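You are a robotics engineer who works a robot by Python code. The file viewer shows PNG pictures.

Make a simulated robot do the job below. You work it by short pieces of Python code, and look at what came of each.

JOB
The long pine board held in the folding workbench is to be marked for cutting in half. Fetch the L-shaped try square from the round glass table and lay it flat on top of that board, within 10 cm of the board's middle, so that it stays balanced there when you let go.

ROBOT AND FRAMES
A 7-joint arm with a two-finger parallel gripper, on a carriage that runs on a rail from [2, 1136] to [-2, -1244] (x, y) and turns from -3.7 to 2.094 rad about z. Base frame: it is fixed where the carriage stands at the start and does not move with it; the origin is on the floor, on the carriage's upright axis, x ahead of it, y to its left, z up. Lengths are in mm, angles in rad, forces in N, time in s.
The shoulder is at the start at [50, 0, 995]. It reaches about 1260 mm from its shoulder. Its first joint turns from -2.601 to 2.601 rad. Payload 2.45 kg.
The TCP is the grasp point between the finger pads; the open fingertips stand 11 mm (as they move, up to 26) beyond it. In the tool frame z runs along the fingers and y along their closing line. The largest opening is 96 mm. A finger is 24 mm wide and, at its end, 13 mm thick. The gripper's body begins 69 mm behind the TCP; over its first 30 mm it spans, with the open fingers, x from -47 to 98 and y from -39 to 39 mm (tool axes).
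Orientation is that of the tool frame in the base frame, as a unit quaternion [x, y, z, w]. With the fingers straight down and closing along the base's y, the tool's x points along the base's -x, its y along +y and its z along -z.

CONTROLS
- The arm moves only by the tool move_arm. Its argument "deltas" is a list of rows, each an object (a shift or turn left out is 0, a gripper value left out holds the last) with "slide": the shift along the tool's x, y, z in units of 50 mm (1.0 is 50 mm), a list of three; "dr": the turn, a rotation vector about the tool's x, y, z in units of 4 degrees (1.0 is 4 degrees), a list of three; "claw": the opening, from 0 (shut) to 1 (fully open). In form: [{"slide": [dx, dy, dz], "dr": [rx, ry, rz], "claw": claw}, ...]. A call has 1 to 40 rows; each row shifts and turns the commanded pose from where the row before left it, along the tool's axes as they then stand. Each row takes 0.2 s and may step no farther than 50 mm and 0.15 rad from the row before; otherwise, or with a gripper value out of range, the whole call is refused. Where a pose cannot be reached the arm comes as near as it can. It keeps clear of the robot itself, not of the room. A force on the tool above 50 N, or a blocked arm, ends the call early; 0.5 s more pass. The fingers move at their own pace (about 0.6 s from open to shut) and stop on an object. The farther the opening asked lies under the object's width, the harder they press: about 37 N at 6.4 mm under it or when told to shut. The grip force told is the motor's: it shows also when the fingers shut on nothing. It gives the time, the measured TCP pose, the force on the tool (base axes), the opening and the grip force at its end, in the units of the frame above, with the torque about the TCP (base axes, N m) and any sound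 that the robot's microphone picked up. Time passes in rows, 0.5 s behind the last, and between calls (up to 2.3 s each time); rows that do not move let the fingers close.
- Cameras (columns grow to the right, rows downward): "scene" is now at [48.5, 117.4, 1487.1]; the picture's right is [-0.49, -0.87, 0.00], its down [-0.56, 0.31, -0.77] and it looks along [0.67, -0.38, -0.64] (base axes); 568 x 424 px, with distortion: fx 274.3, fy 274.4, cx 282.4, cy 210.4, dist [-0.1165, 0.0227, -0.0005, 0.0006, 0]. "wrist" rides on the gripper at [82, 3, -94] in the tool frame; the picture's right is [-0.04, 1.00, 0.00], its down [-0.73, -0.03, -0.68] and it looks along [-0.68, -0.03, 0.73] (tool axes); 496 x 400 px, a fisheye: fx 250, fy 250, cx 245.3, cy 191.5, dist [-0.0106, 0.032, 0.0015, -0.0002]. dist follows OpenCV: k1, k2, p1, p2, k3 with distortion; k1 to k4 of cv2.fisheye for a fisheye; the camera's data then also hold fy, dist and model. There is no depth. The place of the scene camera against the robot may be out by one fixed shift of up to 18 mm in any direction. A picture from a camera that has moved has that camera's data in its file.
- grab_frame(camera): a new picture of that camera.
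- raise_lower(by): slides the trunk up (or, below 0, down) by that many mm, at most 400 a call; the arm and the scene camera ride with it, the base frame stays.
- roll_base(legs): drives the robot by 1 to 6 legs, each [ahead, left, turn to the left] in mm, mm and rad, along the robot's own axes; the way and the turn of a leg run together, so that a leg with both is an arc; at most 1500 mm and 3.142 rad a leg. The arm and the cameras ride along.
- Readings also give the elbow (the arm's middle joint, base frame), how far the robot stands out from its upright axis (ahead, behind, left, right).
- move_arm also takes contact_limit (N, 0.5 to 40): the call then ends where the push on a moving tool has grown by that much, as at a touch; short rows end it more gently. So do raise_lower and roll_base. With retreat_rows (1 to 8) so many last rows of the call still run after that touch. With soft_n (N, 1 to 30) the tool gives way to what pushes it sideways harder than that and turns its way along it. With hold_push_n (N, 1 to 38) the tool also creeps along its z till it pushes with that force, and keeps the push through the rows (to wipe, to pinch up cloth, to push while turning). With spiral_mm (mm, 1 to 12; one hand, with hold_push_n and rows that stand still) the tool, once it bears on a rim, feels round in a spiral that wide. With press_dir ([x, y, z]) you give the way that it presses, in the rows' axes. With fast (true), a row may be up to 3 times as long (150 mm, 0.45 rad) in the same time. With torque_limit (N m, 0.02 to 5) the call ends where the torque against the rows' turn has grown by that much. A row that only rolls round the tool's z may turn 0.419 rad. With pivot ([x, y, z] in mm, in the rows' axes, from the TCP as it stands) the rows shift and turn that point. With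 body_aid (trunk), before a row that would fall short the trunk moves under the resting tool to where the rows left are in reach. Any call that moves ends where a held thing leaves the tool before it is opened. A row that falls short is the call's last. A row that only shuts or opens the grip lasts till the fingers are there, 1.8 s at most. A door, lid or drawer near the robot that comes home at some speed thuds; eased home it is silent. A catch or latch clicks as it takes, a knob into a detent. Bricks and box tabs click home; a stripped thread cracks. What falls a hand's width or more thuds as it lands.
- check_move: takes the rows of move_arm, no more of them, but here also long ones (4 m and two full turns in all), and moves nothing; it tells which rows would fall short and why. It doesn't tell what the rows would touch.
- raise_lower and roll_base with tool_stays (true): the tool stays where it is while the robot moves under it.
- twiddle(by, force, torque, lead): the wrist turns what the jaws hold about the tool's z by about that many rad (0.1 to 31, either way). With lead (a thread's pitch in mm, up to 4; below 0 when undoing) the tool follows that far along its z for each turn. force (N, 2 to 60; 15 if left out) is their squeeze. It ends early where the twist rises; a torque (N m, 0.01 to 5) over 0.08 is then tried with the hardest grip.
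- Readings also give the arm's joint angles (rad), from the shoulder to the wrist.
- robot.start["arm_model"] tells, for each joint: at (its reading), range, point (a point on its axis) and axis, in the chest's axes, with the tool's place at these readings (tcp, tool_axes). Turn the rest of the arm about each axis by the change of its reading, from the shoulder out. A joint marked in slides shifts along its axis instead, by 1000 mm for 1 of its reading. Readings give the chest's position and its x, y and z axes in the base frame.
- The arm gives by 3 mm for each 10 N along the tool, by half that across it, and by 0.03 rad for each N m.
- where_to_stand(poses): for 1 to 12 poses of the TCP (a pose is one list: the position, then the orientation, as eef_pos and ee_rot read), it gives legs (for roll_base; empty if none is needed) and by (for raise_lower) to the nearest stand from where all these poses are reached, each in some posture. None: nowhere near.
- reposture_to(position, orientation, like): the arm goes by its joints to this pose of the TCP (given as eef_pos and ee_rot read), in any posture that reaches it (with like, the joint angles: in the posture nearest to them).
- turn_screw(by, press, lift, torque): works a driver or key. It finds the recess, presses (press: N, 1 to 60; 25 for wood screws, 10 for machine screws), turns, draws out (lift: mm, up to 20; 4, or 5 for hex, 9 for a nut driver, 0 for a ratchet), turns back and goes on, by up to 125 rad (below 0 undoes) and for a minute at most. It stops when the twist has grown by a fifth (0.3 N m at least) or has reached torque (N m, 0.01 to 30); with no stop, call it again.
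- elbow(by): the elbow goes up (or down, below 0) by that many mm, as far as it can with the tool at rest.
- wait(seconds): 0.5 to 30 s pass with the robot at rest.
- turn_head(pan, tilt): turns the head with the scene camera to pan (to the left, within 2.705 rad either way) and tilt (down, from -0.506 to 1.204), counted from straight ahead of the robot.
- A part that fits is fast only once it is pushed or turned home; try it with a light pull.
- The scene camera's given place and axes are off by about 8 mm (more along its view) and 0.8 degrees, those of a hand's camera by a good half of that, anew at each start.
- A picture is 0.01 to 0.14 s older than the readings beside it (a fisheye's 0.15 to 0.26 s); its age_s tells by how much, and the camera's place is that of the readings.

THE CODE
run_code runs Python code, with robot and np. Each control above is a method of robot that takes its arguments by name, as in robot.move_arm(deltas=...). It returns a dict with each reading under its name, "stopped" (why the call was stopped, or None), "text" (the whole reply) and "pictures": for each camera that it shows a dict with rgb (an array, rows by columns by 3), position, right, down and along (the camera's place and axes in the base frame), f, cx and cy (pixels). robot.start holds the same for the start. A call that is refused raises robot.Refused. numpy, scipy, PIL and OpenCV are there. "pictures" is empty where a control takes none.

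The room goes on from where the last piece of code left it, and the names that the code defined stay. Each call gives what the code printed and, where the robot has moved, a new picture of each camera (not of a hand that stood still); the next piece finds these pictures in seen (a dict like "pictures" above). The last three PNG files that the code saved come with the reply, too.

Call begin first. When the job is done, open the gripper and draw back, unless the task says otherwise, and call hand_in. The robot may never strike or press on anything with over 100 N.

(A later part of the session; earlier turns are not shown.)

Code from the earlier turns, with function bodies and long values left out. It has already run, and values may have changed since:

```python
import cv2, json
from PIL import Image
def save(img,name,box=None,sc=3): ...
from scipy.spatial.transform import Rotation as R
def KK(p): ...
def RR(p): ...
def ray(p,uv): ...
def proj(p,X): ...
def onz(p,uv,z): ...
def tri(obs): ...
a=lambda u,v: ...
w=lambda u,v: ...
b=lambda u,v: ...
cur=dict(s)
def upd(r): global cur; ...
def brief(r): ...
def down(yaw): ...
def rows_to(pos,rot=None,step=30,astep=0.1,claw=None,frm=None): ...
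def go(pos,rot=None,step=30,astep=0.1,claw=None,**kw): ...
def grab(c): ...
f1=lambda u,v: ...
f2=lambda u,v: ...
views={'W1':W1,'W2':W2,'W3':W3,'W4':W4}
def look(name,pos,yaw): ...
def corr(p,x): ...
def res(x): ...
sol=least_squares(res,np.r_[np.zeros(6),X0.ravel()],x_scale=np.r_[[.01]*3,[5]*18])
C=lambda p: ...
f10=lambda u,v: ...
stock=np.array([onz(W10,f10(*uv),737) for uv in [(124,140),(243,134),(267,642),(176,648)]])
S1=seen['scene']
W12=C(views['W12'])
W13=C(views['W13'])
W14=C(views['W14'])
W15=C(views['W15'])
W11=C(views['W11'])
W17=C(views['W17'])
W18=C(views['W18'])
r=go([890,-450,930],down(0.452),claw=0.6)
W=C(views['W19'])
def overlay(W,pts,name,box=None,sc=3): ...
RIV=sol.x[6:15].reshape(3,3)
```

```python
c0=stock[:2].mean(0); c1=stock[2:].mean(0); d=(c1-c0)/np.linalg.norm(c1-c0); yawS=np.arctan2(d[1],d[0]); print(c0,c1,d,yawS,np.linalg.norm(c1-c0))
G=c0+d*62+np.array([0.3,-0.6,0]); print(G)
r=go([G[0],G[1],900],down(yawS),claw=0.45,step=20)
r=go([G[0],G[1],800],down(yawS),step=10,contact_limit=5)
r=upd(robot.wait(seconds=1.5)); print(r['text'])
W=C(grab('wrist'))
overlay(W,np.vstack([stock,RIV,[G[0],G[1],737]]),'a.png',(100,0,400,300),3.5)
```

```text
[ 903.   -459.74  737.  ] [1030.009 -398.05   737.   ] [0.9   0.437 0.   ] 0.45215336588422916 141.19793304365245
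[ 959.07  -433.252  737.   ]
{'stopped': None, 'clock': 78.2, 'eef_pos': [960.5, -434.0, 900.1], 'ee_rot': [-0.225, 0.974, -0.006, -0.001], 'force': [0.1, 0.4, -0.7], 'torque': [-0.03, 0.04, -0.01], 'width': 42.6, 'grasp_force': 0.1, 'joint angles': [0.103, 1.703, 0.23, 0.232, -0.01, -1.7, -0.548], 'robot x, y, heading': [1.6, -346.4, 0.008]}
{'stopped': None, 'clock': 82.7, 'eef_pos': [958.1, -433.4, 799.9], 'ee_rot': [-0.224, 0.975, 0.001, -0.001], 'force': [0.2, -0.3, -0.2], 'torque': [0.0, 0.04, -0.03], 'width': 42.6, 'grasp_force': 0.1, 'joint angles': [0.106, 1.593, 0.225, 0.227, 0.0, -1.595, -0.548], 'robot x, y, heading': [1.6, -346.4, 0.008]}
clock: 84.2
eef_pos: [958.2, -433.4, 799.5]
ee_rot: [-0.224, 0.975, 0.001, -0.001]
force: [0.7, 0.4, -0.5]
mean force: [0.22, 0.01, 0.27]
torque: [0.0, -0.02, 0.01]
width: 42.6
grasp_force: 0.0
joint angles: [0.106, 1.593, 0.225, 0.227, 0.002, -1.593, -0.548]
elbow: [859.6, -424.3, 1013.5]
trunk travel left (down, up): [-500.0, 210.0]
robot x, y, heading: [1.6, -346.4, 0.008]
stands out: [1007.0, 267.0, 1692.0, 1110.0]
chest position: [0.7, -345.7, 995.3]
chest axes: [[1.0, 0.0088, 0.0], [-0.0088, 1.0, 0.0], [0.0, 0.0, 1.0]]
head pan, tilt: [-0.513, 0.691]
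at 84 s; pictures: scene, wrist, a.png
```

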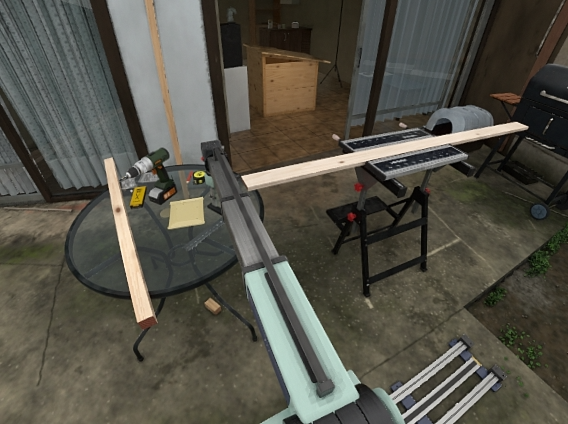

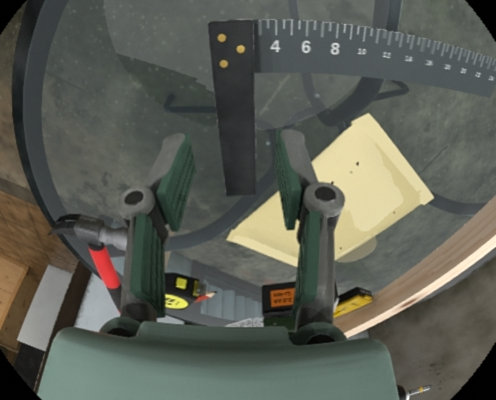

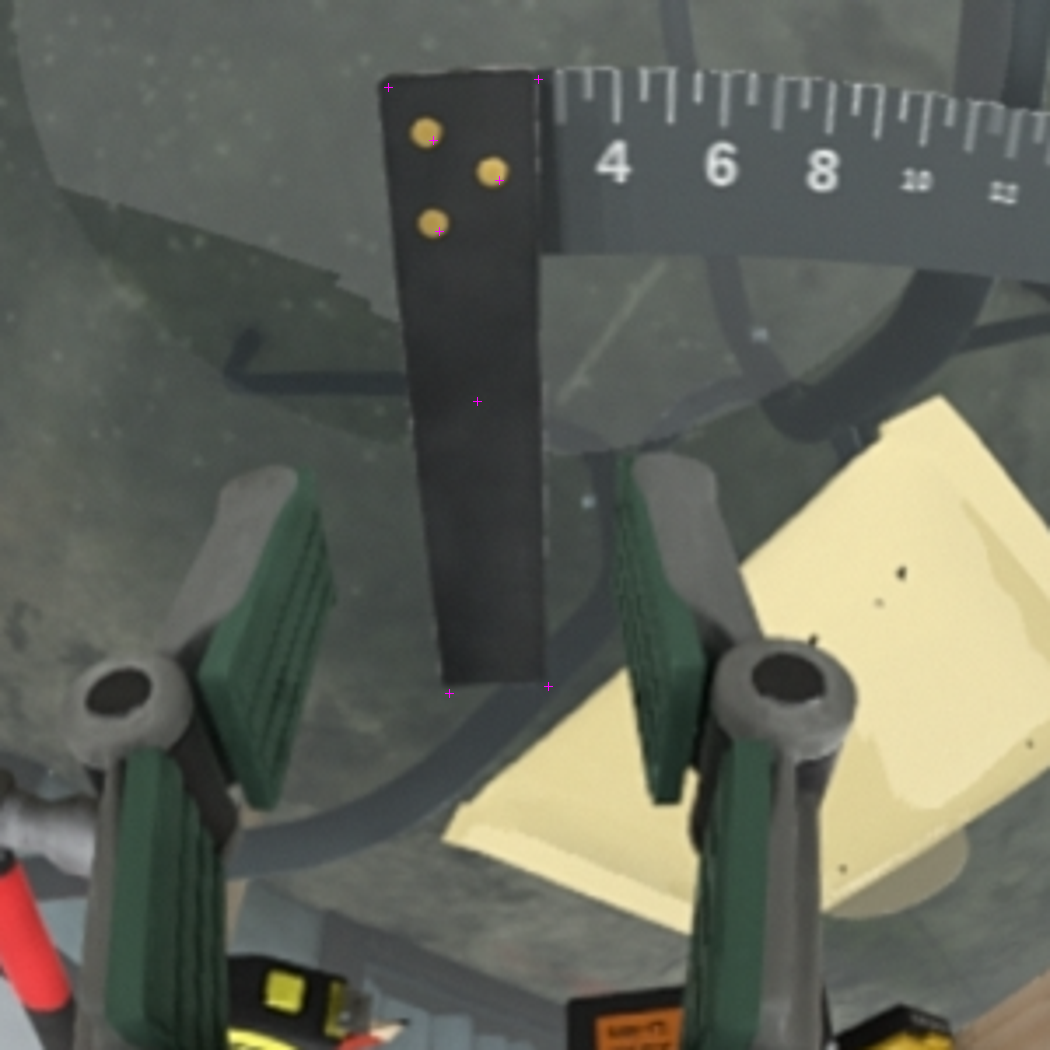

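```python
def ft(n=12):
    F=[];T=[]
    for i in range(n):
        r=upd(robot.wait(seconds=0.5)); F.append(r['mean force']); T.append(r['torque'])
    return np.mean(F,0),np.mean(T,0)
F0,T0=ft(20); print(F0,T0)
r=go([G[0]-0.5,G[1]-1,762],down(yawS),step=5,contact_limit=3)
if not r['stopped']:
    r=go([G[0]-0.5,G[1]-1,736],down(yawS),step=1,contact_limit=2.5)
print(r['text'])
```

```text
[0.017 0.019 0.001] [-0.002  0.004 -0.001]
{'stopped': None, 'clock': 96.5, 'eef_pos': [958.9, -434.2, 761.3], 'ee_rot': [-0.224, 0.975, 0.001, -0.001], 'force': [0.1, 0.1, 0.0], 'torque': [0.01, 0.0, 0.01], 'width': 42.6, 'grasp_force': 0.0, 'joint angles': [0.106, 1.552, 0.227, 0.227, 0.002, -1.553, -0.55], 'robot x, y, heading': [1.6, -346.4, 0.008]}
{'stopped': None, 'clock': 102.2, 'eef_pos': [958.7, -435.5, 735.0], 'ee_rot': [-0.221, 0.975, -0.002, 0.002], 'force': [-0.2, 0.0, 0.6], 'torque': [-0.02, -0.03, 0.01], 'width': 42.6, 'grasp_force': 0.2, 'joint angles': [0.106, 1.524, 0.225, 0.227, -0.002, -1.518, -0.543], 'robot x, y, heading': [1.6, -346.4, 0.008]}
clock: 102.2
eef_pos: [958.7, -435.5, 735.0]
ee_rot: [-0.221, 0.975, -0.002, 0.002]
force: [-0.2, 0.0, 0.6]
torque: [-0.02, -0.03, 0.01]
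width: 42.6
grasp_force: 0.2
joint angles: [0.106, 1.524, 0.225, 0.227, -0.002, -1.518, -0.543]
elbow: [861.3, -428.0, 958.2]
joints allow a turn about the tool's z of: [3.491, -2.443]
trunk travel left (down, up): [-500.0, 210.0]
robot x, y, heading: [1.6, -346.4, 0.008]
stands out: [1007.0, 267.0, 1692.0, 1110.0]
chest position: [0.7, -345.7, 995.3]
chest axes: [[1.0, 0.0088, 0.0], [-0.0088, 1.0, 0.0], [0.0, 0.0, 1.0]]
head pan, tilt: [-0.513, 0.691]
at 102 s; pictures: scene, wrist
```

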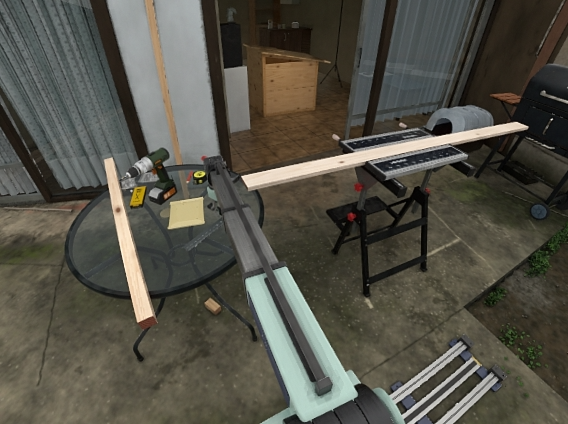

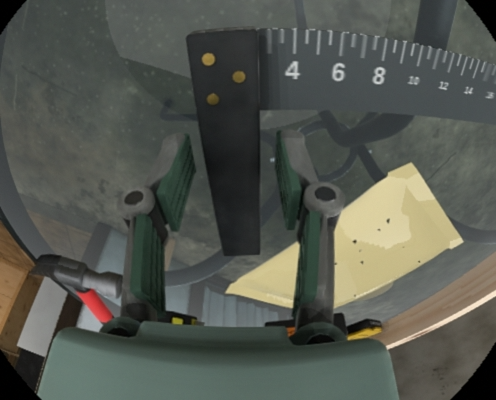

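```python
W=C(seen['wrist'])
save(W['rgb'],'a.png',(140,10,360,270),4.5)
for z in (700,710,715,720,725,730,737):
    a_,b_=onz(W,(190,134),z),onz(W,(278,130),z); print(z,a_,b_,np.linalg.norm(a_-b_), 'riv',onz(W,(208,59.5),z),np.linalg.norm(onz(W,(208,59.5),z)-onz(W,(212.7,98.5),z)))
print(np.linalg.norm(RIV[0]-RIV[2]),W['position'],seen['wrist']['position'])
```

```text
700 [ 969.516 -456.141  700.   ] [ 946.025 -408.971  700.   ] 52.69546451826111 riv [ 922.334 -460.948  700.   ] 22.484306816264183
710 [ 963.037 -455.975  710.   ] [ 941.371 -412.47   710.   ] 48.60105340865583 riv [ 919.521 -460.408  710.   ] 20.73728747670824
715 [ 959.797 -455.892  715.   ] [ 939.044 -414.22   715.   ] 46.553847853853114 riv [ 918.114 -460.139  715.   ] 19.863777806930266
720 [ 956.557 -455.809  720.   ] [ 936.717 -415.969  720.   ] 44.5066422990505 riv [ 916.708 -459.869  720.   ] 18.990268137152295
725 [ 953.318 -455.726  725.   ] [ 934.39  -417.719  725.   ] 42.45943674424788 riv [ 915.301 -459.599  725.   ] 18.11675846737432
730 [ 950.078 -455.643  730.   ] [ 932.063 -419.468  730.   ] 40.412231189445166 riv [ 913.895 -459.329  730.   ] 17.243248797596372
737 [ 945.543 -455.527  737.   ] [ 928.805 -421.918  737.   ] 37.54614341272143 riv [ 911.925 -458.952  737.   ] 16.02033525990718
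16.878621218408174 [ 886.128 -454.004  828.701] [ 881.4 -465.1  828.8]
at 102 s; pictures: a.png
```

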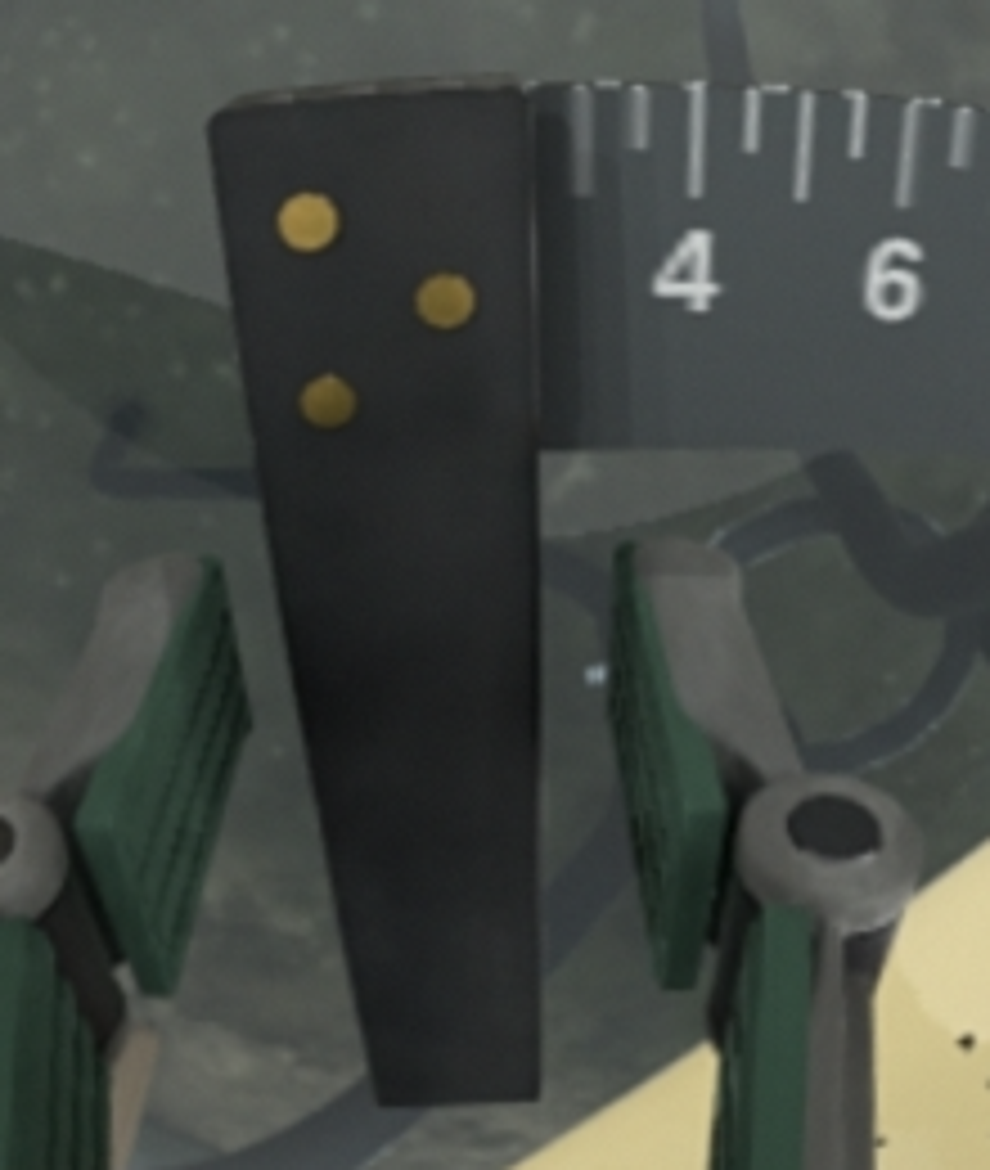

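```python
def dz(mm,step=1.0,**kw):
    n=int(np.ceil(abs(mm)/step)); Rc=R.from_quat(cur['ee_rot']); v=Rc.inv().apply([0,0,mm/n])
    r=upd(robot.move_arm(deltas=[{'slide':(v/50).tolist()}]*n,**kw)); brief(r); return r
r=dz(-14,0.6,contact_limit=2.5); print(r['text'])
r=upd(robot.wait(seconds=1)); print(r['eef_pos'],r['mean force'],r['torque'])
```

```text
{'stopped': "stopped in row 5: the force on the tool changed by as much as was asked; the commanded pose now lies on the row's line, as far along as the tool got", 'clock': 103.6, 'eef_pos': [958.7, -435.5, 734.7], 'ee_rot': [-0.221, 0.975, -0.002, 0.002], 'force': [0.5, 0.0, 0.1], 'torque': [0.03, 0.0, 0.0], 'width': 42.6, 'grasp_force': 0.1, 'joint angles': [0.106, 1.524, 0.227, 0.227, 0.0, -1.52, -0.543], 'robot x, y, heading': [1.6, -346.4, 0.008]}
clock: 103.6
eef_pos: [958.7, -435.5, 734.7]
ee_rot: [-0.221, 0.975, -0.002, 0.002]
force: [0.5, 0.0, 0.1]
torque: [0.03, 0.0, 0.0]
width: 42.6
grasp_force: 0.1
joint angles: [0.106, 1.524, 0.227, 0.227, 0.0, -1.52, -0.543]
elbow: [861.3, -428.0, 958.2]
joints allow a turn about the tool's z of: [3.491, -2.443]
trunk travel left (down, up): [-500.0, 210.0]
robot x, y, heading: [1.6, -346.4, 0.008]
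stands out: [1007.0, 267.0, 1692.0, 1110.0]
chest position: [0.6, -345.7, 995.3]
chest axes: [[1.0, 0.0088, 0.0], [-0.0088, 1.0, 0.0], [0.0, 0.0, 1.0]]
head pan, tilt: [-0.513, 0.691]
stopped in row 5: the force on the tool changed by as much as was asked; the commanded pose now lies on the row's line, as far along as the tool got
[957.8, -435.5, 735.2] [0.08, 0.14, 0.3] [0.02, 0.01, 0.01]
at 105 s; pictures: scene, wrist
```

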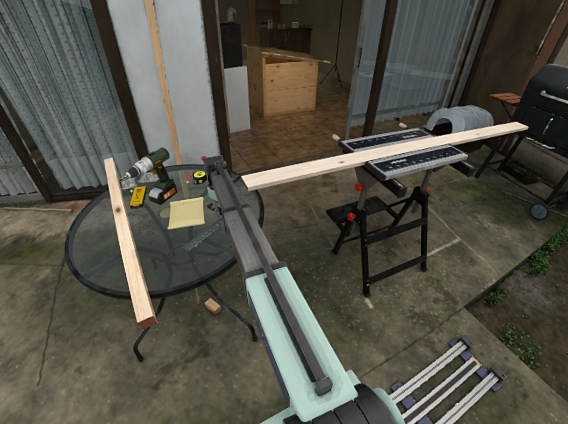

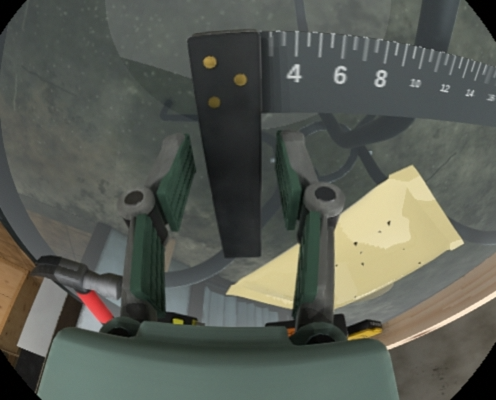

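```python
r=dz(-8,0.4,contact_limit=3.5)
r=upd(robot.wait(seconds=1)); print(r['eef_pos'],r['mean force'],r['torque'])
```

```text
{'stopped': "stopped in row 6: the force on the tool changed by as much as was asked; the commanded pose now lies on the row's line, as far along as the tool got", 'clock': 106.2, 'eef_pos': [957.9, -435.5, 735.2], 'ee_rot': [-0.221, 0.975, -0.001, 0.002], 'force': [-0.2, 0.1, 1.3], 'torque': [0.01, 0.01, -0.03], 'width': 42.6, 'grasp_force': 0.0, 'joint angles': [0.106, 1.524, 0.225, 0.227, 0.0, -1.52, -0.545], 'robot x, y, heading': [1.6, -346.4, 0.008]}
[957.8, -435.5, 735.2] [0.36, -0.09, 0.24] [-0.01, 0.0, 0.0]
at 107 s; pictures: scene, wrist
```

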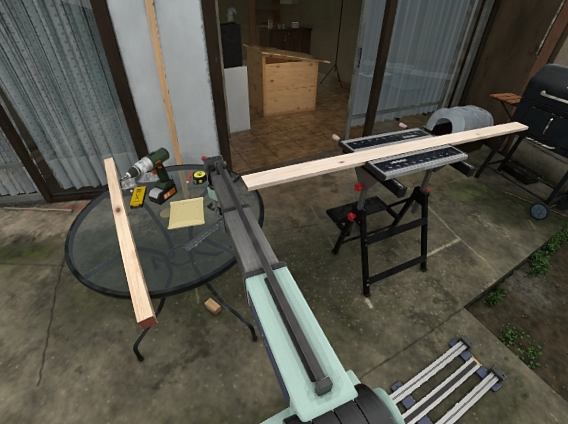

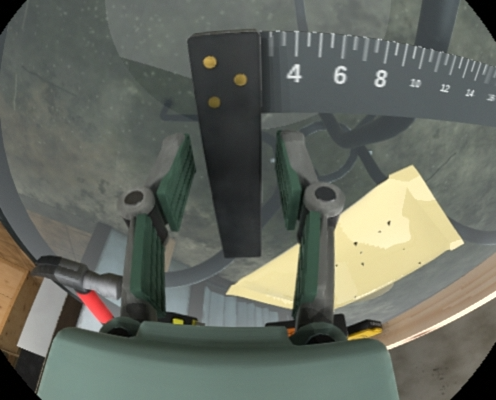

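```python
r=upd(robot.move_arm(deltas=[{'slide':[0,-0.5/50,-1.5/50]}]*2+[{}]*2)); brief(r)
r=upd(robot.move_arm(deltas=[{'claw':0.36},{},{'claw':0.30},{},{'claw':0.25},{},{},{}])); brief(r); print(r.get('mean force'))
r=upd(robot.move_arm(deltas=[{'claw':0.2},{},{'claw':0.0},{},{},{},{}])); brief(r); print(r.get('mean force'))
```

```text
{'stopped': None, 'clock': 108.2, 'eef_pos': [958.9, -435.8, 737.1], 'ee_rot': [-0.221, 0.975, -0.002, 0.002], 'force': [1.3, -0.6, 0.4], 'torque': [0.02, 0.01, -0.05], 'width': 42.6, 'grasp_force': 0.1, 'joint angles': [0.106, 1.527, 0.227, 0.227, -0.002, -1.522, -0.545], 'robot x, y, heading': [1.6, -346.4, 0.008]}
{'stopped': None, 'clock': 110.1, 'eef_pos': [958.8, -435.8, 737.2], 'ee_rot': [-0.221, 0.975, -0.002, 0.002], 'force': [0.5, -0.2, 0.4], 'torque': [-0.02, 0.06, -0.02], 'width': 27.1, 'grasp_force': 13.7, 'joint angles': [0.106, 1.527, 0.227, 0.227, -0.002, -1.522, -0.545], 'robot x, y, heading': [1.6, -346.4, 0.008]}
[-0.18, 0.17, 0.12]
{'stopped': None, 'clock': 111.9, 'eef_pos': [958.8, -435.8, 737.3], 'ee_rot': [-0.221, 0.975, -0.002, 0.002], 'force': [-0.1, 0.5, 0.7], 'torque': [0.15, -0.02, 0.04], 'width': 27.1, 'grasp_force': 36.0, 'joint angles': [0.106, 1.527, 0.227, 0.227, -0.002, -1.522, -0.545], 'robot x, y, heading': [1.6, -346.4, 0.008]}
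[0.03, 0.0, 0.06]
at 112 s; pictures: scene, wrist
```

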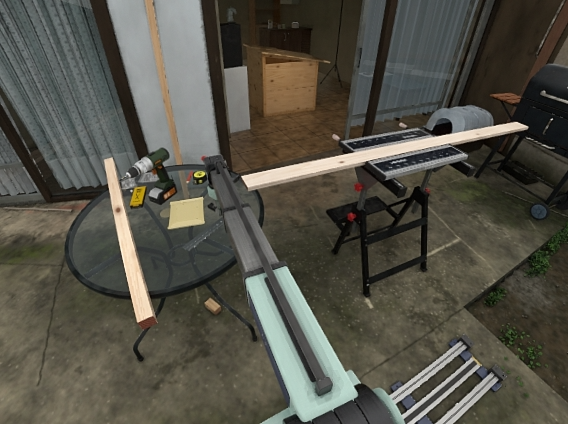

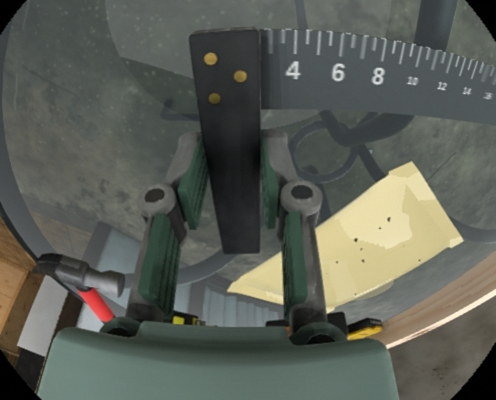

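```python
Wg=seen['wrist']; pose_g=(np.array(cur['eef_pos']),R.from_quat(cur['ee_rot']))
r=dz(30,2)
F1,T1=ft(30); print(F1,T1)
F=F1-F0;T=T1-T0
wz=-F[2]; com=np.array([T[1]/wz,-T[0]/wz,0])*1000
print('weight',wz,'com offset base',com,'tool',R.from_quat(cur['ee_rot']).inv().apply(com)); brief(cur)
```

```text
{'stopped': None, 'clock': 115.3, 'eef_pos': [959.1, -436.4, 767.1], 'ee_rot': [-0.221, 0.975, -0.003, 0.002], 'force': [-1.0, -0.3, -2.3], 'torque': [-0.04, -0.04, -0.02], 'width': 27.1, 'grasp_force': 35.4, 'joint angles': [0.106, 1.559, 0.225, 0.227, -0.003, -1.553, -0.545], 'robot x, y, heading': [1.6, -346.4, 0.008]}
[-0.049  0.023 -1.911] [-0.039 -0.029 -0.001]
weight 1.9121666666666666 com offset base [-17.258  19.611   0.   ] tool [ 7.115 25.135 -0.188]
{'stopped': None, 'clock': 130.6, 'eef_pos': [959.1, -436.4, 767.1], 'ee_rot': [-0.221, 0.975, -0.003, 0.002], 'force': [-0.6, -0.8, -3.0], 'torque': [-0.03, -0.03, -0.01], 'width': 27.1, 'grasp_force': 35.7, 'joint angles': [0.106, 1.559, 0.225, 0.227, -0.003, -1.553, -0.545], 'robot x, y, heading': [1.6, -346.4, 0.008]}
at 131 s; pictures: scene, wrist
```

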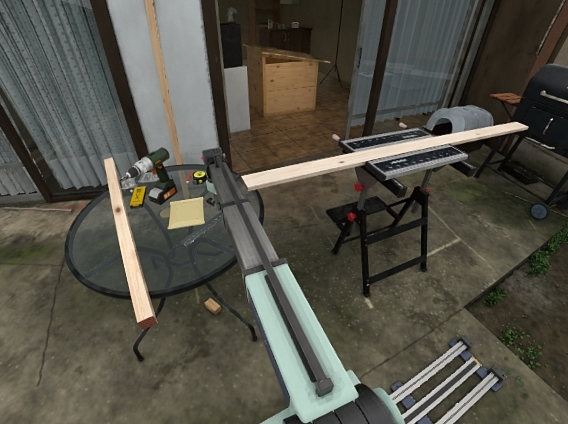

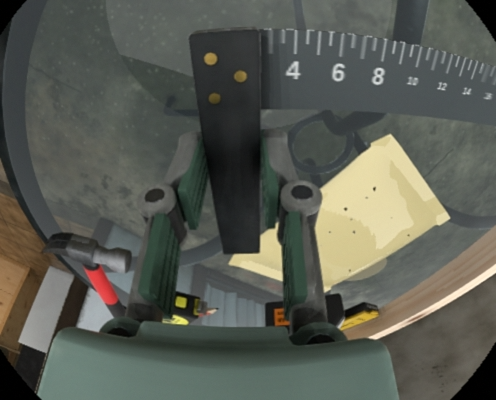

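```python
r=go([955,-425,1000],None,step=15)
r=go([780,-500,1000],down(-0.0793),step=20,astep=0.05)
print(r['width'])
r=upd(robot.roll_base(legs=[[0,-850,0]])); brief(r)
```

```text
{'stopped': None, 'clock': 134.3, 'eef_pos': [955.1, -422.8, 1000.6], 'ee_rot': [-0.221, 0.975, -0.003, 0.002], 'force': [0.1, 0.6, -1.3], 'torque': [-0.04, -0.03, -0.01], 'width': 27.1, 'grasp_force': 35.6, 'joint angles': [0.094, 1.812, 0.236, 0.237, -0.003, -1.805, -0.532], 'robot x, y, heading': [1.6, -346.4, 0.008]}
{'stopped': None, 'clock': 137.3, 'eef_pos': [779.1, -501.3, 1000.6], 'ee_rot': [0.041, 0.999, -0.001, -0.002], 'force': [0.2, -0.1, -2.5], 'torque': [-0.07, 0.02, 0.01], 'width': 27.1, 'grasp_force': 35.9, 'joint angles': [0.218, 1.861, 0.159, 0.161, -0.003, -1.864, -0.129], 'robot x, y, heading': [1.5, -346.4, 0.008]}
27.1
{'stopped': None, 'clock': 141.8, 'eef_pos': [777.5, -1349.6, 1001.3], 'ee_rot': [0.043, 0.999, 0.002, 0.0], 'force': [1.5, 1.0, -2.3], 'torque': [-0.08, -0.01, 0.01], 'width': 27.1, 'grasp_force': 36.0, 'joint angles': [0.22, 1.861, 0.159, 0.161, 0.003, -1.861, -0.129], 'robot x, y, heading': [-2.3, -1192.1, 0.007]}
at 142 s; pictures: scene, wrist
```

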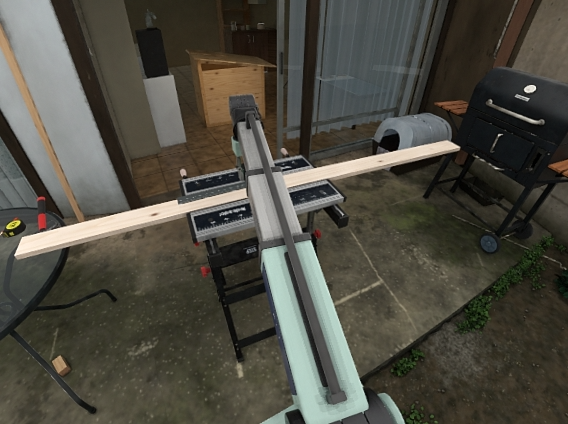

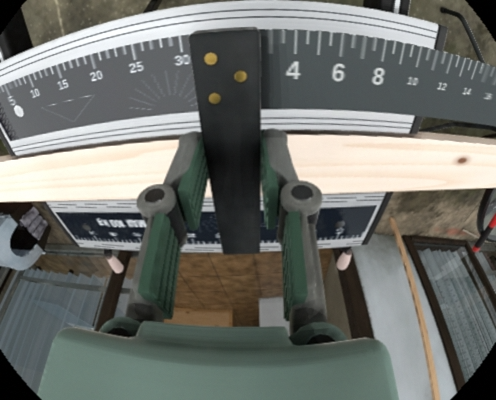

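```python
near=np.array([958.7,-549.2]); far=np.array([794,-2613.]); M=(near+far)/2
u=(near-far)/np.linalg.norm(near-far); v=np.array([u[1],-u[0]]); yawB=np.arctan2(v[1],v[0]); print(M,u,v,yawB,np.linalg.norm(near-far))
Tg=M+17*v-50*u; print(Tg)
print(robot.check_move(deltas=rows_to([*Tg,860],down(yawB)))['text'])
r=go([*Tg,990],down(yawB),step=20)
r=go([*Tg,915],down(yawB),step=8,contact_limit=4)
r=upd(robot.wait(seconds=1)); brief(r)
W=C(grab('wrist')); views['W20']=W
pts=[[*(M+a_*u+b_*v),852.5] for a_ in range(-250,251,25) for b_ in (-47,47)]+[[*M,852.5],[747.2,-1649.6,852]]
overlay(W,pts,'a.png',None,2.5)
```

```text
[  876.35 -1581.1 ] [0.08  0.997] [ 0.997 -0.08 ] -0.07963547215266571 2070.361449119453
[  889.319 -1632.294]
every row is in reach
{'stopped': None, 'clock': 145.9, 'eef_pos': [888.9, -1632.1, 989.1], 'ee_rot': [0.041, 0.999, 0.001, 0.0], 'force': [-0.3, -0.4, -1.9], 'torque': [-0.04, -0.04, 0.04], 'width': 27.1, 'grasp_force': 36.2, 'joint angles': [0.489, 1.789, 0.257, 0.257, 0.003, -1.791, -0.401], 'robot x, y, heading': [-2.3, -1192.4, 0.006]}
{'stopped': None, 'clock': 149.4, 'eef_pos': [889.1, -1632.6, 916.3], 'ee_rot': [0.041, 0.999, 0.001, -0.001], 'force': [0.4, -0.2, -1.8], 'torque': [-0.02, -0.03, 0.01], 'width': 27.1, 'grasp_force': 35.9, 'joint angles': [0.489, 1.714, 0.25, 0.251, 0.002, -1.716, -0.403], 'robot x, y, heading': [-2.3, -1192.4, 0.006]}
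{'stopped': None, 'clock': 150.4, 'eef_pos': [889.1, -1632.6, 916.3], 'ee_rot': [0.041, 0.999, 0.001, -0.001], 'force': [0.1, -1.1, -1.2], 'torque': [-0.06, -0.03, 0.01], 'width': 27.1, 'grasp_force': 35.6, 'joint angles': [0.489, 1.716, 0.25, 0.251, 0.002, -1.716, -0.403], 'robot x, y, heading': [-2.3, -1192.4, 0.006]}
at 150 s; pictures: scene, wrist, a.png
```

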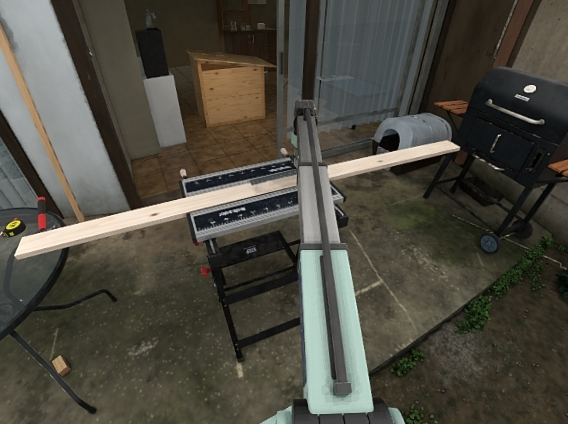

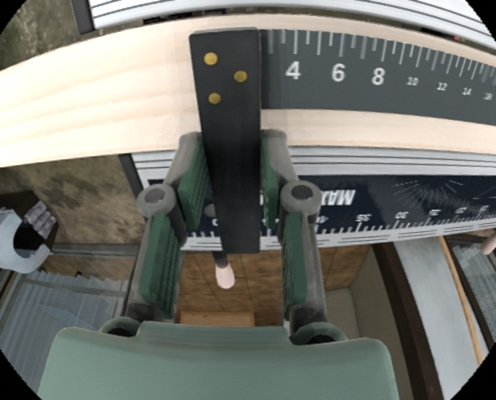

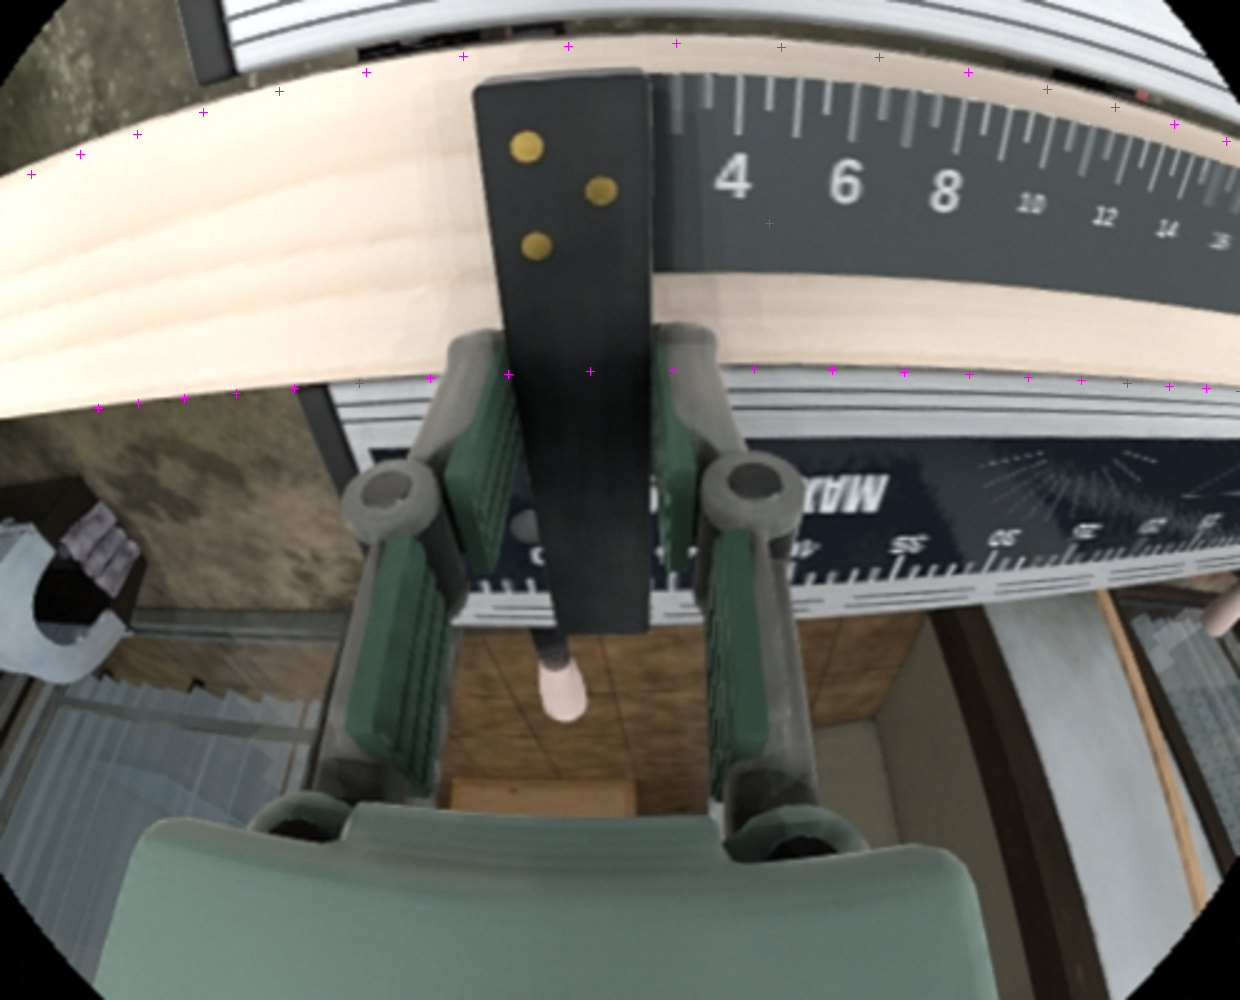

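```python
Tg2=Tg-1.0*v
r=go([*Tg2,882],down(yawB),step=3,contact_limit=3)
if not r['stopped']:
    r=dz(-26,0.6,contact_limit=3)
F2,T2=ft(6); print(F2,T2); brief(cur)
```

```text
{'stopped': None, 'clock': 153.2, 'eef_pos': [888.5, -1632.5, 880.9], 'ee_rot': [0.041, 0.999, 0.001, -0.001], 'force': [-0.8, -0.2, -2.3], 'torque': [-0.03, -0.01, 0.0], 'width': 27.1, 'grasp_force': 35.4, 'joint angles': [0.489, 1.679, 0.248, 0.248, 0.002, -1.679, -0.405], 'robot x, y, heading': [-2.3, -1192.4, 0.006]}
Traceback (most recent call last):
  File "code26", line 5, in <module>
    r=dz(-26,0.6,contact_limit=3)
  File "code20", line 4, in dz
    r=upd(robot.move_arm(deltas=[{'slide':(v/50).tolist()}]*n,**kw)); brief(r); return r
          ~~~~~~~~~~~~~~^^^^^^^^^^^^^^^^^^^^^^^^^^^^^^^^^^^^^^^^^^^
Refused: the rows must be a list of 1 to 40 entries
at 153 s; pictures: scene, wrist
```

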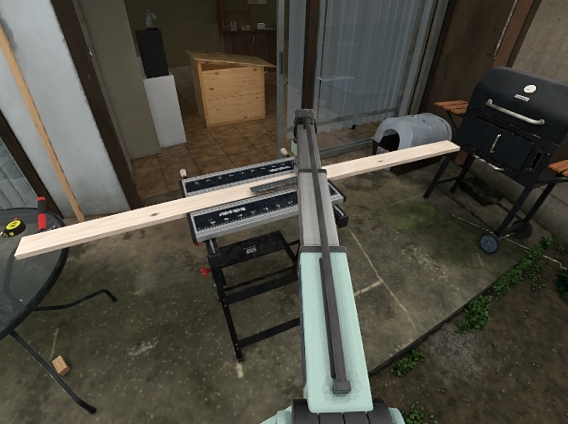

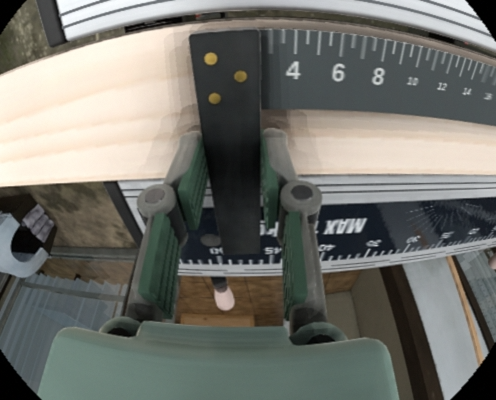

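```python
r=dz(-22,0.6,contact_limit=3)
F2,T2=ft(6); print(F2,T2); brief(cur)
```

```text
{'stopped': "stopped in row 23: the force on the tool changed by as much as was asked; the commanded pose now lies on the row's line, as far along as the tool got", 'clock': 158.3, 'eef_pos': [887.9, -1633.5, 869.6], 'ee_rot': [0.041, 0.999, 0.001, 0.0], 'force': [-0.4, 0.2, 0.7], 'torque': [-0.05, -0.09, -0.01], 'width': 27.1, 'grasp_force': 35.4, 'joint angles': [0.489, 1.667, 0.246, 0.248, 0.003, -1.665, -0.405], 'robot x, y, heading': [-2.3, -1192.4, 0.007]}
[-0.157  0.092  0.013] [-0.032 -0.063  0.008]
{'stopped': None, 'clock': 161.4, 'eef_pos': [887.9, -1633.5, 869.6], 'ee_rot': [0.041, 0.999, 0.001, 0.0], 'force': [-0.1, -0.9, -0.6], 'torque': [-0.03, -0.05, 0.02], 'width': 27.1, 'grasp_force': 35.9, 'joint angles': [0.489, 1.667, 0.246, 0.248, 0.003, -1.665, -0.405], 'robot x, y, heading': [-2.3, -1192.4, 0.006]}
at 161 s; pictures: scene, wrist
```

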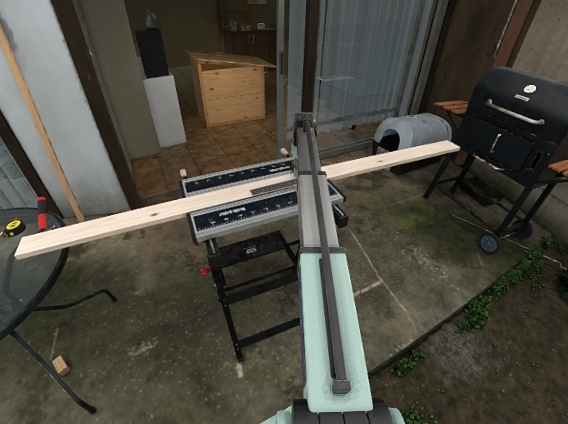

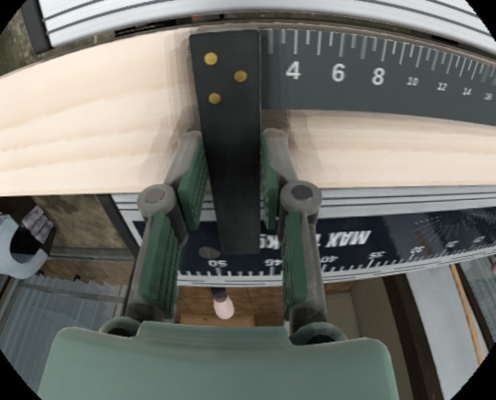

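```python
r=upd(robot.move_arm(deltas=[{'claw':0.25},{},{'claw':0.29},{},{'claw':0.33},{},{'claw':0.40},{},{'claw':0.5},{},{}])); print(r['text'])
```

```text
clock: 164.1
eef_pos: [887.9, -1633.5, 869.5]
ee_rot: [0.04, 0.999, 0.001, 0.002]
force: [0.8, 0.1, 0.2]
mean force: [-0.09, 0.03, 0.22]
torque: [-0.02, 0.0, 0.03]
width: 48.0
grasp_force: 0.1
joint angles: [0.489, 1.667, 0.246, 0.248, 0.002, -1.665, -0.405]
elbow: [798.9, -1587.4, 1075.4]
joints allow a turn about the tool's z of: [3.316, -2.443]
trunk travel left (down, up): [-500.0, 210.0]
robot x, y, heading: [-2.3, -1192.4, 0.006]
stands out: [938.0, 267.0, 2537.0, 496.0]
chest position: [-2.3, -1189.9, 995.5]
chest axes: [[1.0, 0.0044, 0.0], [-0.0044, 1.0, 0.0], [0.0, 0.0, 1.0]]
head pan, tilt: [-0.513, 0.691]
at 164 s; pictures: scene, wrist
```

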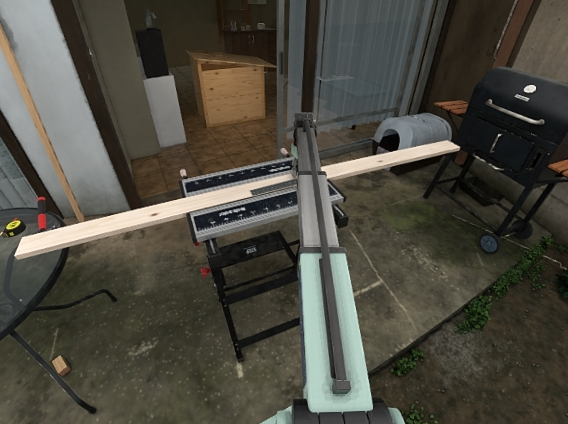

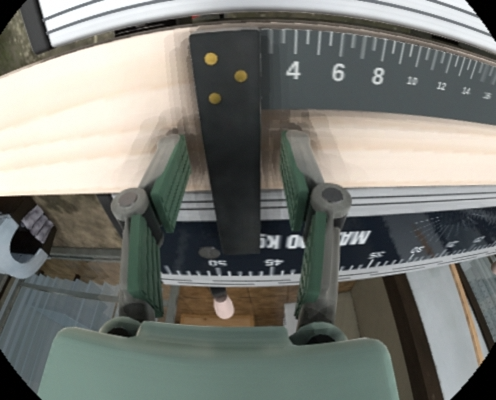

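```python
r=dz(50,4)
r=dz(80,15)
r=go([830,-1540,1010],down(yawB),claw=1.0,step=20)
robot.wait(seconds=2)
Wf=C(grab('wrist'))
overlay(Wf,[[*M,852.5]]+[[*(M+100*np.array([np.cos(t),np.sin(t)])),852.5] for t in np.linspace(0,2*np.pi,37)],'a.png',None,2.5)
r=go([600,-1750,1080],down(-0.3),step=25)
robot.wait(seconds=4)
Sf=grab('scene')
save(Sf['rgb'],'b.png',(170,140,360,260),6)
```

```text
{'stopped': None, 'clock': 167.2, 'eef_pos': [887.1, -1631.8, 920.4], 'ee_rot': [0.04, 0.999, 0.001, 0.002], 'force': [-0.2, 0.1, 0.3], 'torque': [0.03, -0.02, 0.04], 'width': 48.0, 'grasp_force': 0.1, 'joint angles': [0.489, 1.717, 0.25, 0.25, 0.002, -1.716, -0.405], 'robot x, y, heading': [-2.3, -1192.4, 0.006]}
{'stopped': None, 'clock': 168.9, 'eef_pos': [889.4, -1632.7, 998.0], 'ee_rot': [0.04, 0.999, 0.001, 0.002], 'force': [-0.3, 0.1, -0.2], 'torque': [0.02, -0.02, 0.0], 'width': 48.0, 'grasp_force': 0.1, 'joint angles': [0.489, 1.798, 0.257, 0.258, 0.002, -1.796, -0.403], 'robot x, y, heading': [-2.3, -1192.4, 0.006]}
{'stopped': None, 'clock': 170.6, 'eef_pos': [827.2, -1541.1, 1011.2], 'ee_rot': [0.04, 0.999, -0.002, 0.001], 'force': [-0.2, -0.2, 0.1], 'torque': [0.0, -0.05, -0.02], 'width': 96.1, 'grasp_force': 0.1, 'joint angles': [0.426, 1.836, 0.213, 0.213, -0.005, -1.833, -0.342], 'robot x, y, heading': [-2.3, -1192.4, 0.006]}
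{'stopped': None, 'clock': 175.9, 'eef_pos': [602.2, -1749.7, 1079.5], 'ee_rot': [0.148, 0.989, -0.002, 0.0], 'force': [0.0, -1.2, 0.4], 'torque': [-0.01, -0.01, 0.01], 'width': 96.1, 'grasp_force': 0.1, 'joint angles': [0.794, 1.937, 0.19, 0.192, -0.002, -1.936, -0.494], 'robot x, y, heading': [-2.3, -1192.4, 0.007]}
at 180 s; pictures: scene, wrist, a.png, b.png
```

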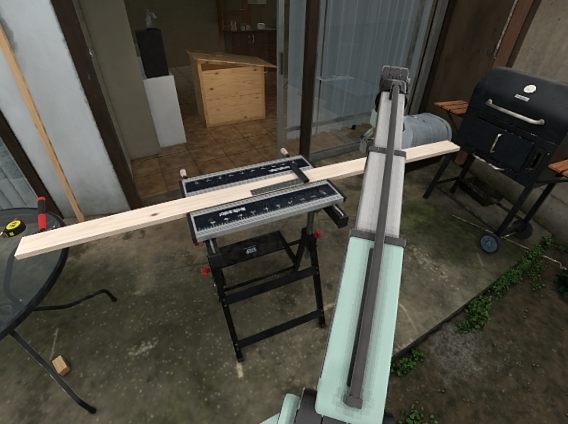

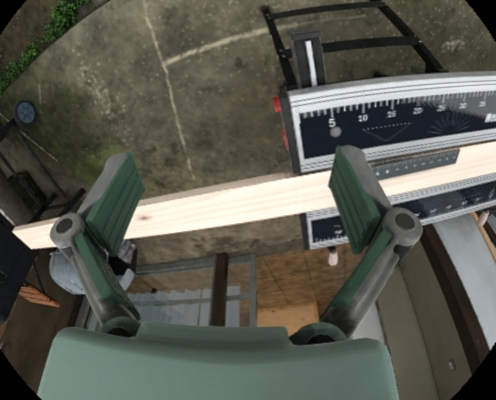

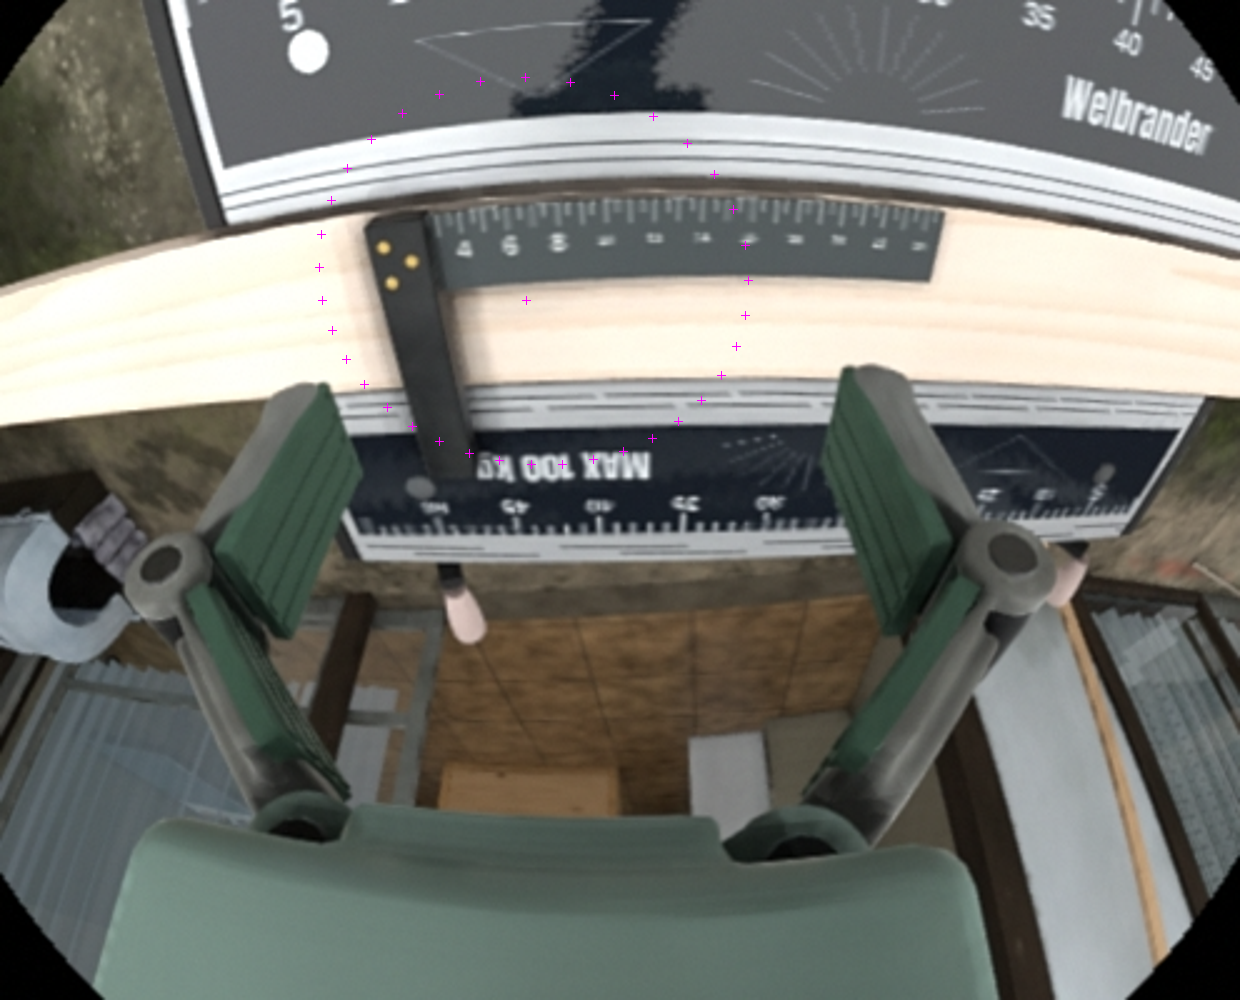

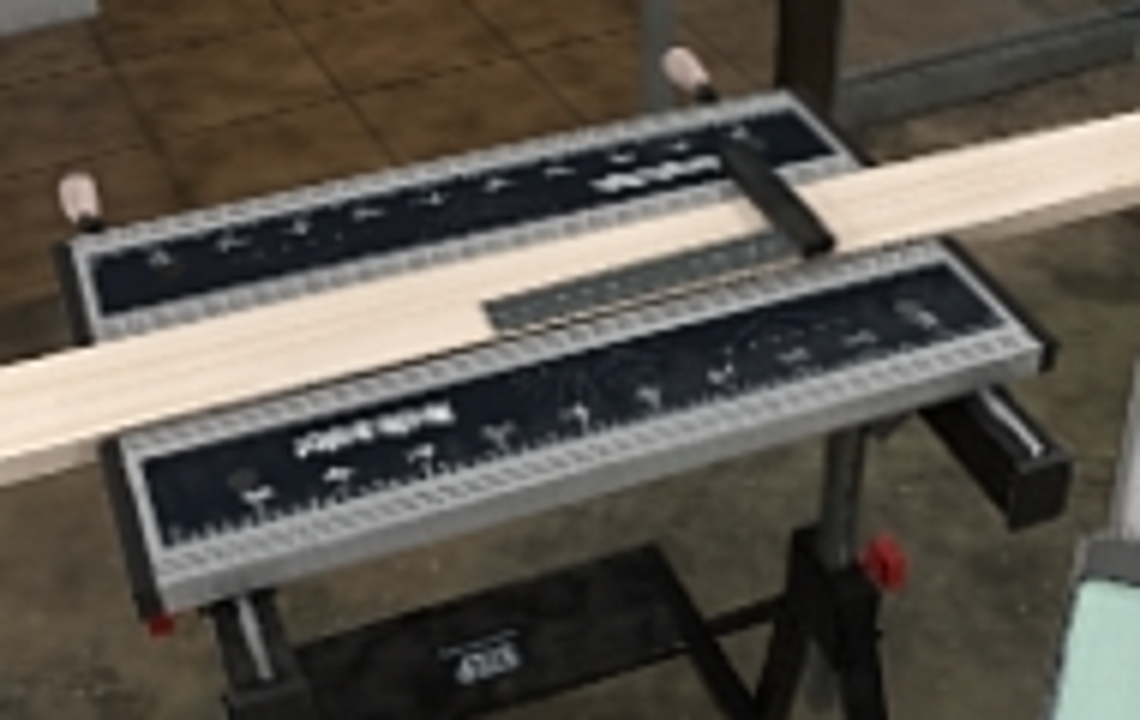

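```python
# square outline from the last overhead picture
cr=onz(Wf,f2(367,228),866.5); tip=onz(Wf,f2(944,212),853.5); fe=onz(Wf,f2(450,479),866.5)
print('corner',cr,'tip',tip,'free end',fe)
com=cr[:2]+38*u+55*v; bb=cr[:2]+125*u+70*v
print('CoM from middle along/across',(com-M)@u,(com-M)@v,'| outline centre',np.linalg.norm(bb-M),'| corner',np.linalg.norm(cr[:2]-M))
# plane sweep: heights of far jaw, near jaw and board from pairs of wrist views
def sweep(Ws,a0,a1,b0,b1):
    A,B=np.meshgrid(np.arange(a0,a1,1.),np.arange(b0,b1,1.)); XY=M+A[...,None]*u+B[...,None]*v; out=[]
    for z in np.arange(835,868,.5):
        P=np.dstack([XY,np.full(A.shape,z)]).reshape(-1,3); ims=[]
        for W in Ws:
            uv=proj(W,P).reshape(*A.shape,2).astype(np.float32); g=cv2.remap(W['rgb'].astype(np.float32).mean(2),uv[...,0],uv[...,1],cv2.INTER_LINEAR)
            g=cv2.GaussianBlur(g,(0,0),1)-cv2.GaussianBlur(g,(0,0),6); ims.append((g-g.mean())/g.std())
        out.append(((ims[0]*ims[1]).mean(),z))
    return max(out)
for Wa,nm in ((W14,'14'),(W15,'15')):
    print(nm,'far jaw',sweep([Wa,Wf],10,110,55,170),'near jaw',sweep([Wa,Wf],-60,120,-120,-58))
robot.turn_head(pan=0.6,tilt=0.6); robot.wait(seconds=1)
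St=grab('scene'); save(St['rgb'],'a.png',(120,80,440,320),3.5)
robot.turn_head(pan=-0.513,tilt=0.691); r=upd(robot.wait(seconds=2)); print(r['text'])
```

```text
corner [  824.277 -1638.046   866.5  ] tip [  843.53  -1391.668   853.5  ] free end [  968.104 -1640.831   866.5  ]
CoM from middle along/across -22.908246931219303 7.622132078703069 | outline centre 67.96700428307719 | corner 77.16525716280768
14 far jaw (np.float32(0.84895194), np.float64(860.0)) near jaw (np.float32(0.90840966), np.float64(855.5))
15 far jaw (np.float32(0.8941068), np.float64(859.0)) near jaw (np.float32(0.9437559), np.float64(856.5))
clock: 186.3
eef_pos: [602.3, -1749.6, 1079.4]
ee_rot: [0.148, 0.989, -0.002, -0.001]
force: [0.2, 0.1, 0.5]
mean force: [0.0, -0.11, 0.13]
torque: [0.01, 0.0, -0.01]
width: 96.1
grasp_force: 0.1
joint angles: [0.794, 1.937, 0.19, 0.192, -0.002, -1.936, -0.492]
elbow: [535.7, -1685.3, 1260.0]
trunk travel left (down, up): [-500.0, 210.0]
robot x, y, heading: [-2.3, -1192.4, 0.006]
stands out: [654.0, 267.0, 2537.0, 629.0]
chest position: [-2.3, -1189.9, 995.5]
chest axes: [[1.0, 0.0044, 0.0], [-0.0044, 1.0, 0.0], [0.0, 0.0, 1.0]]
head pan, tilt: [-0.511, 0.689]
at 186 s; pictures: scene, wrist, a.png
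```

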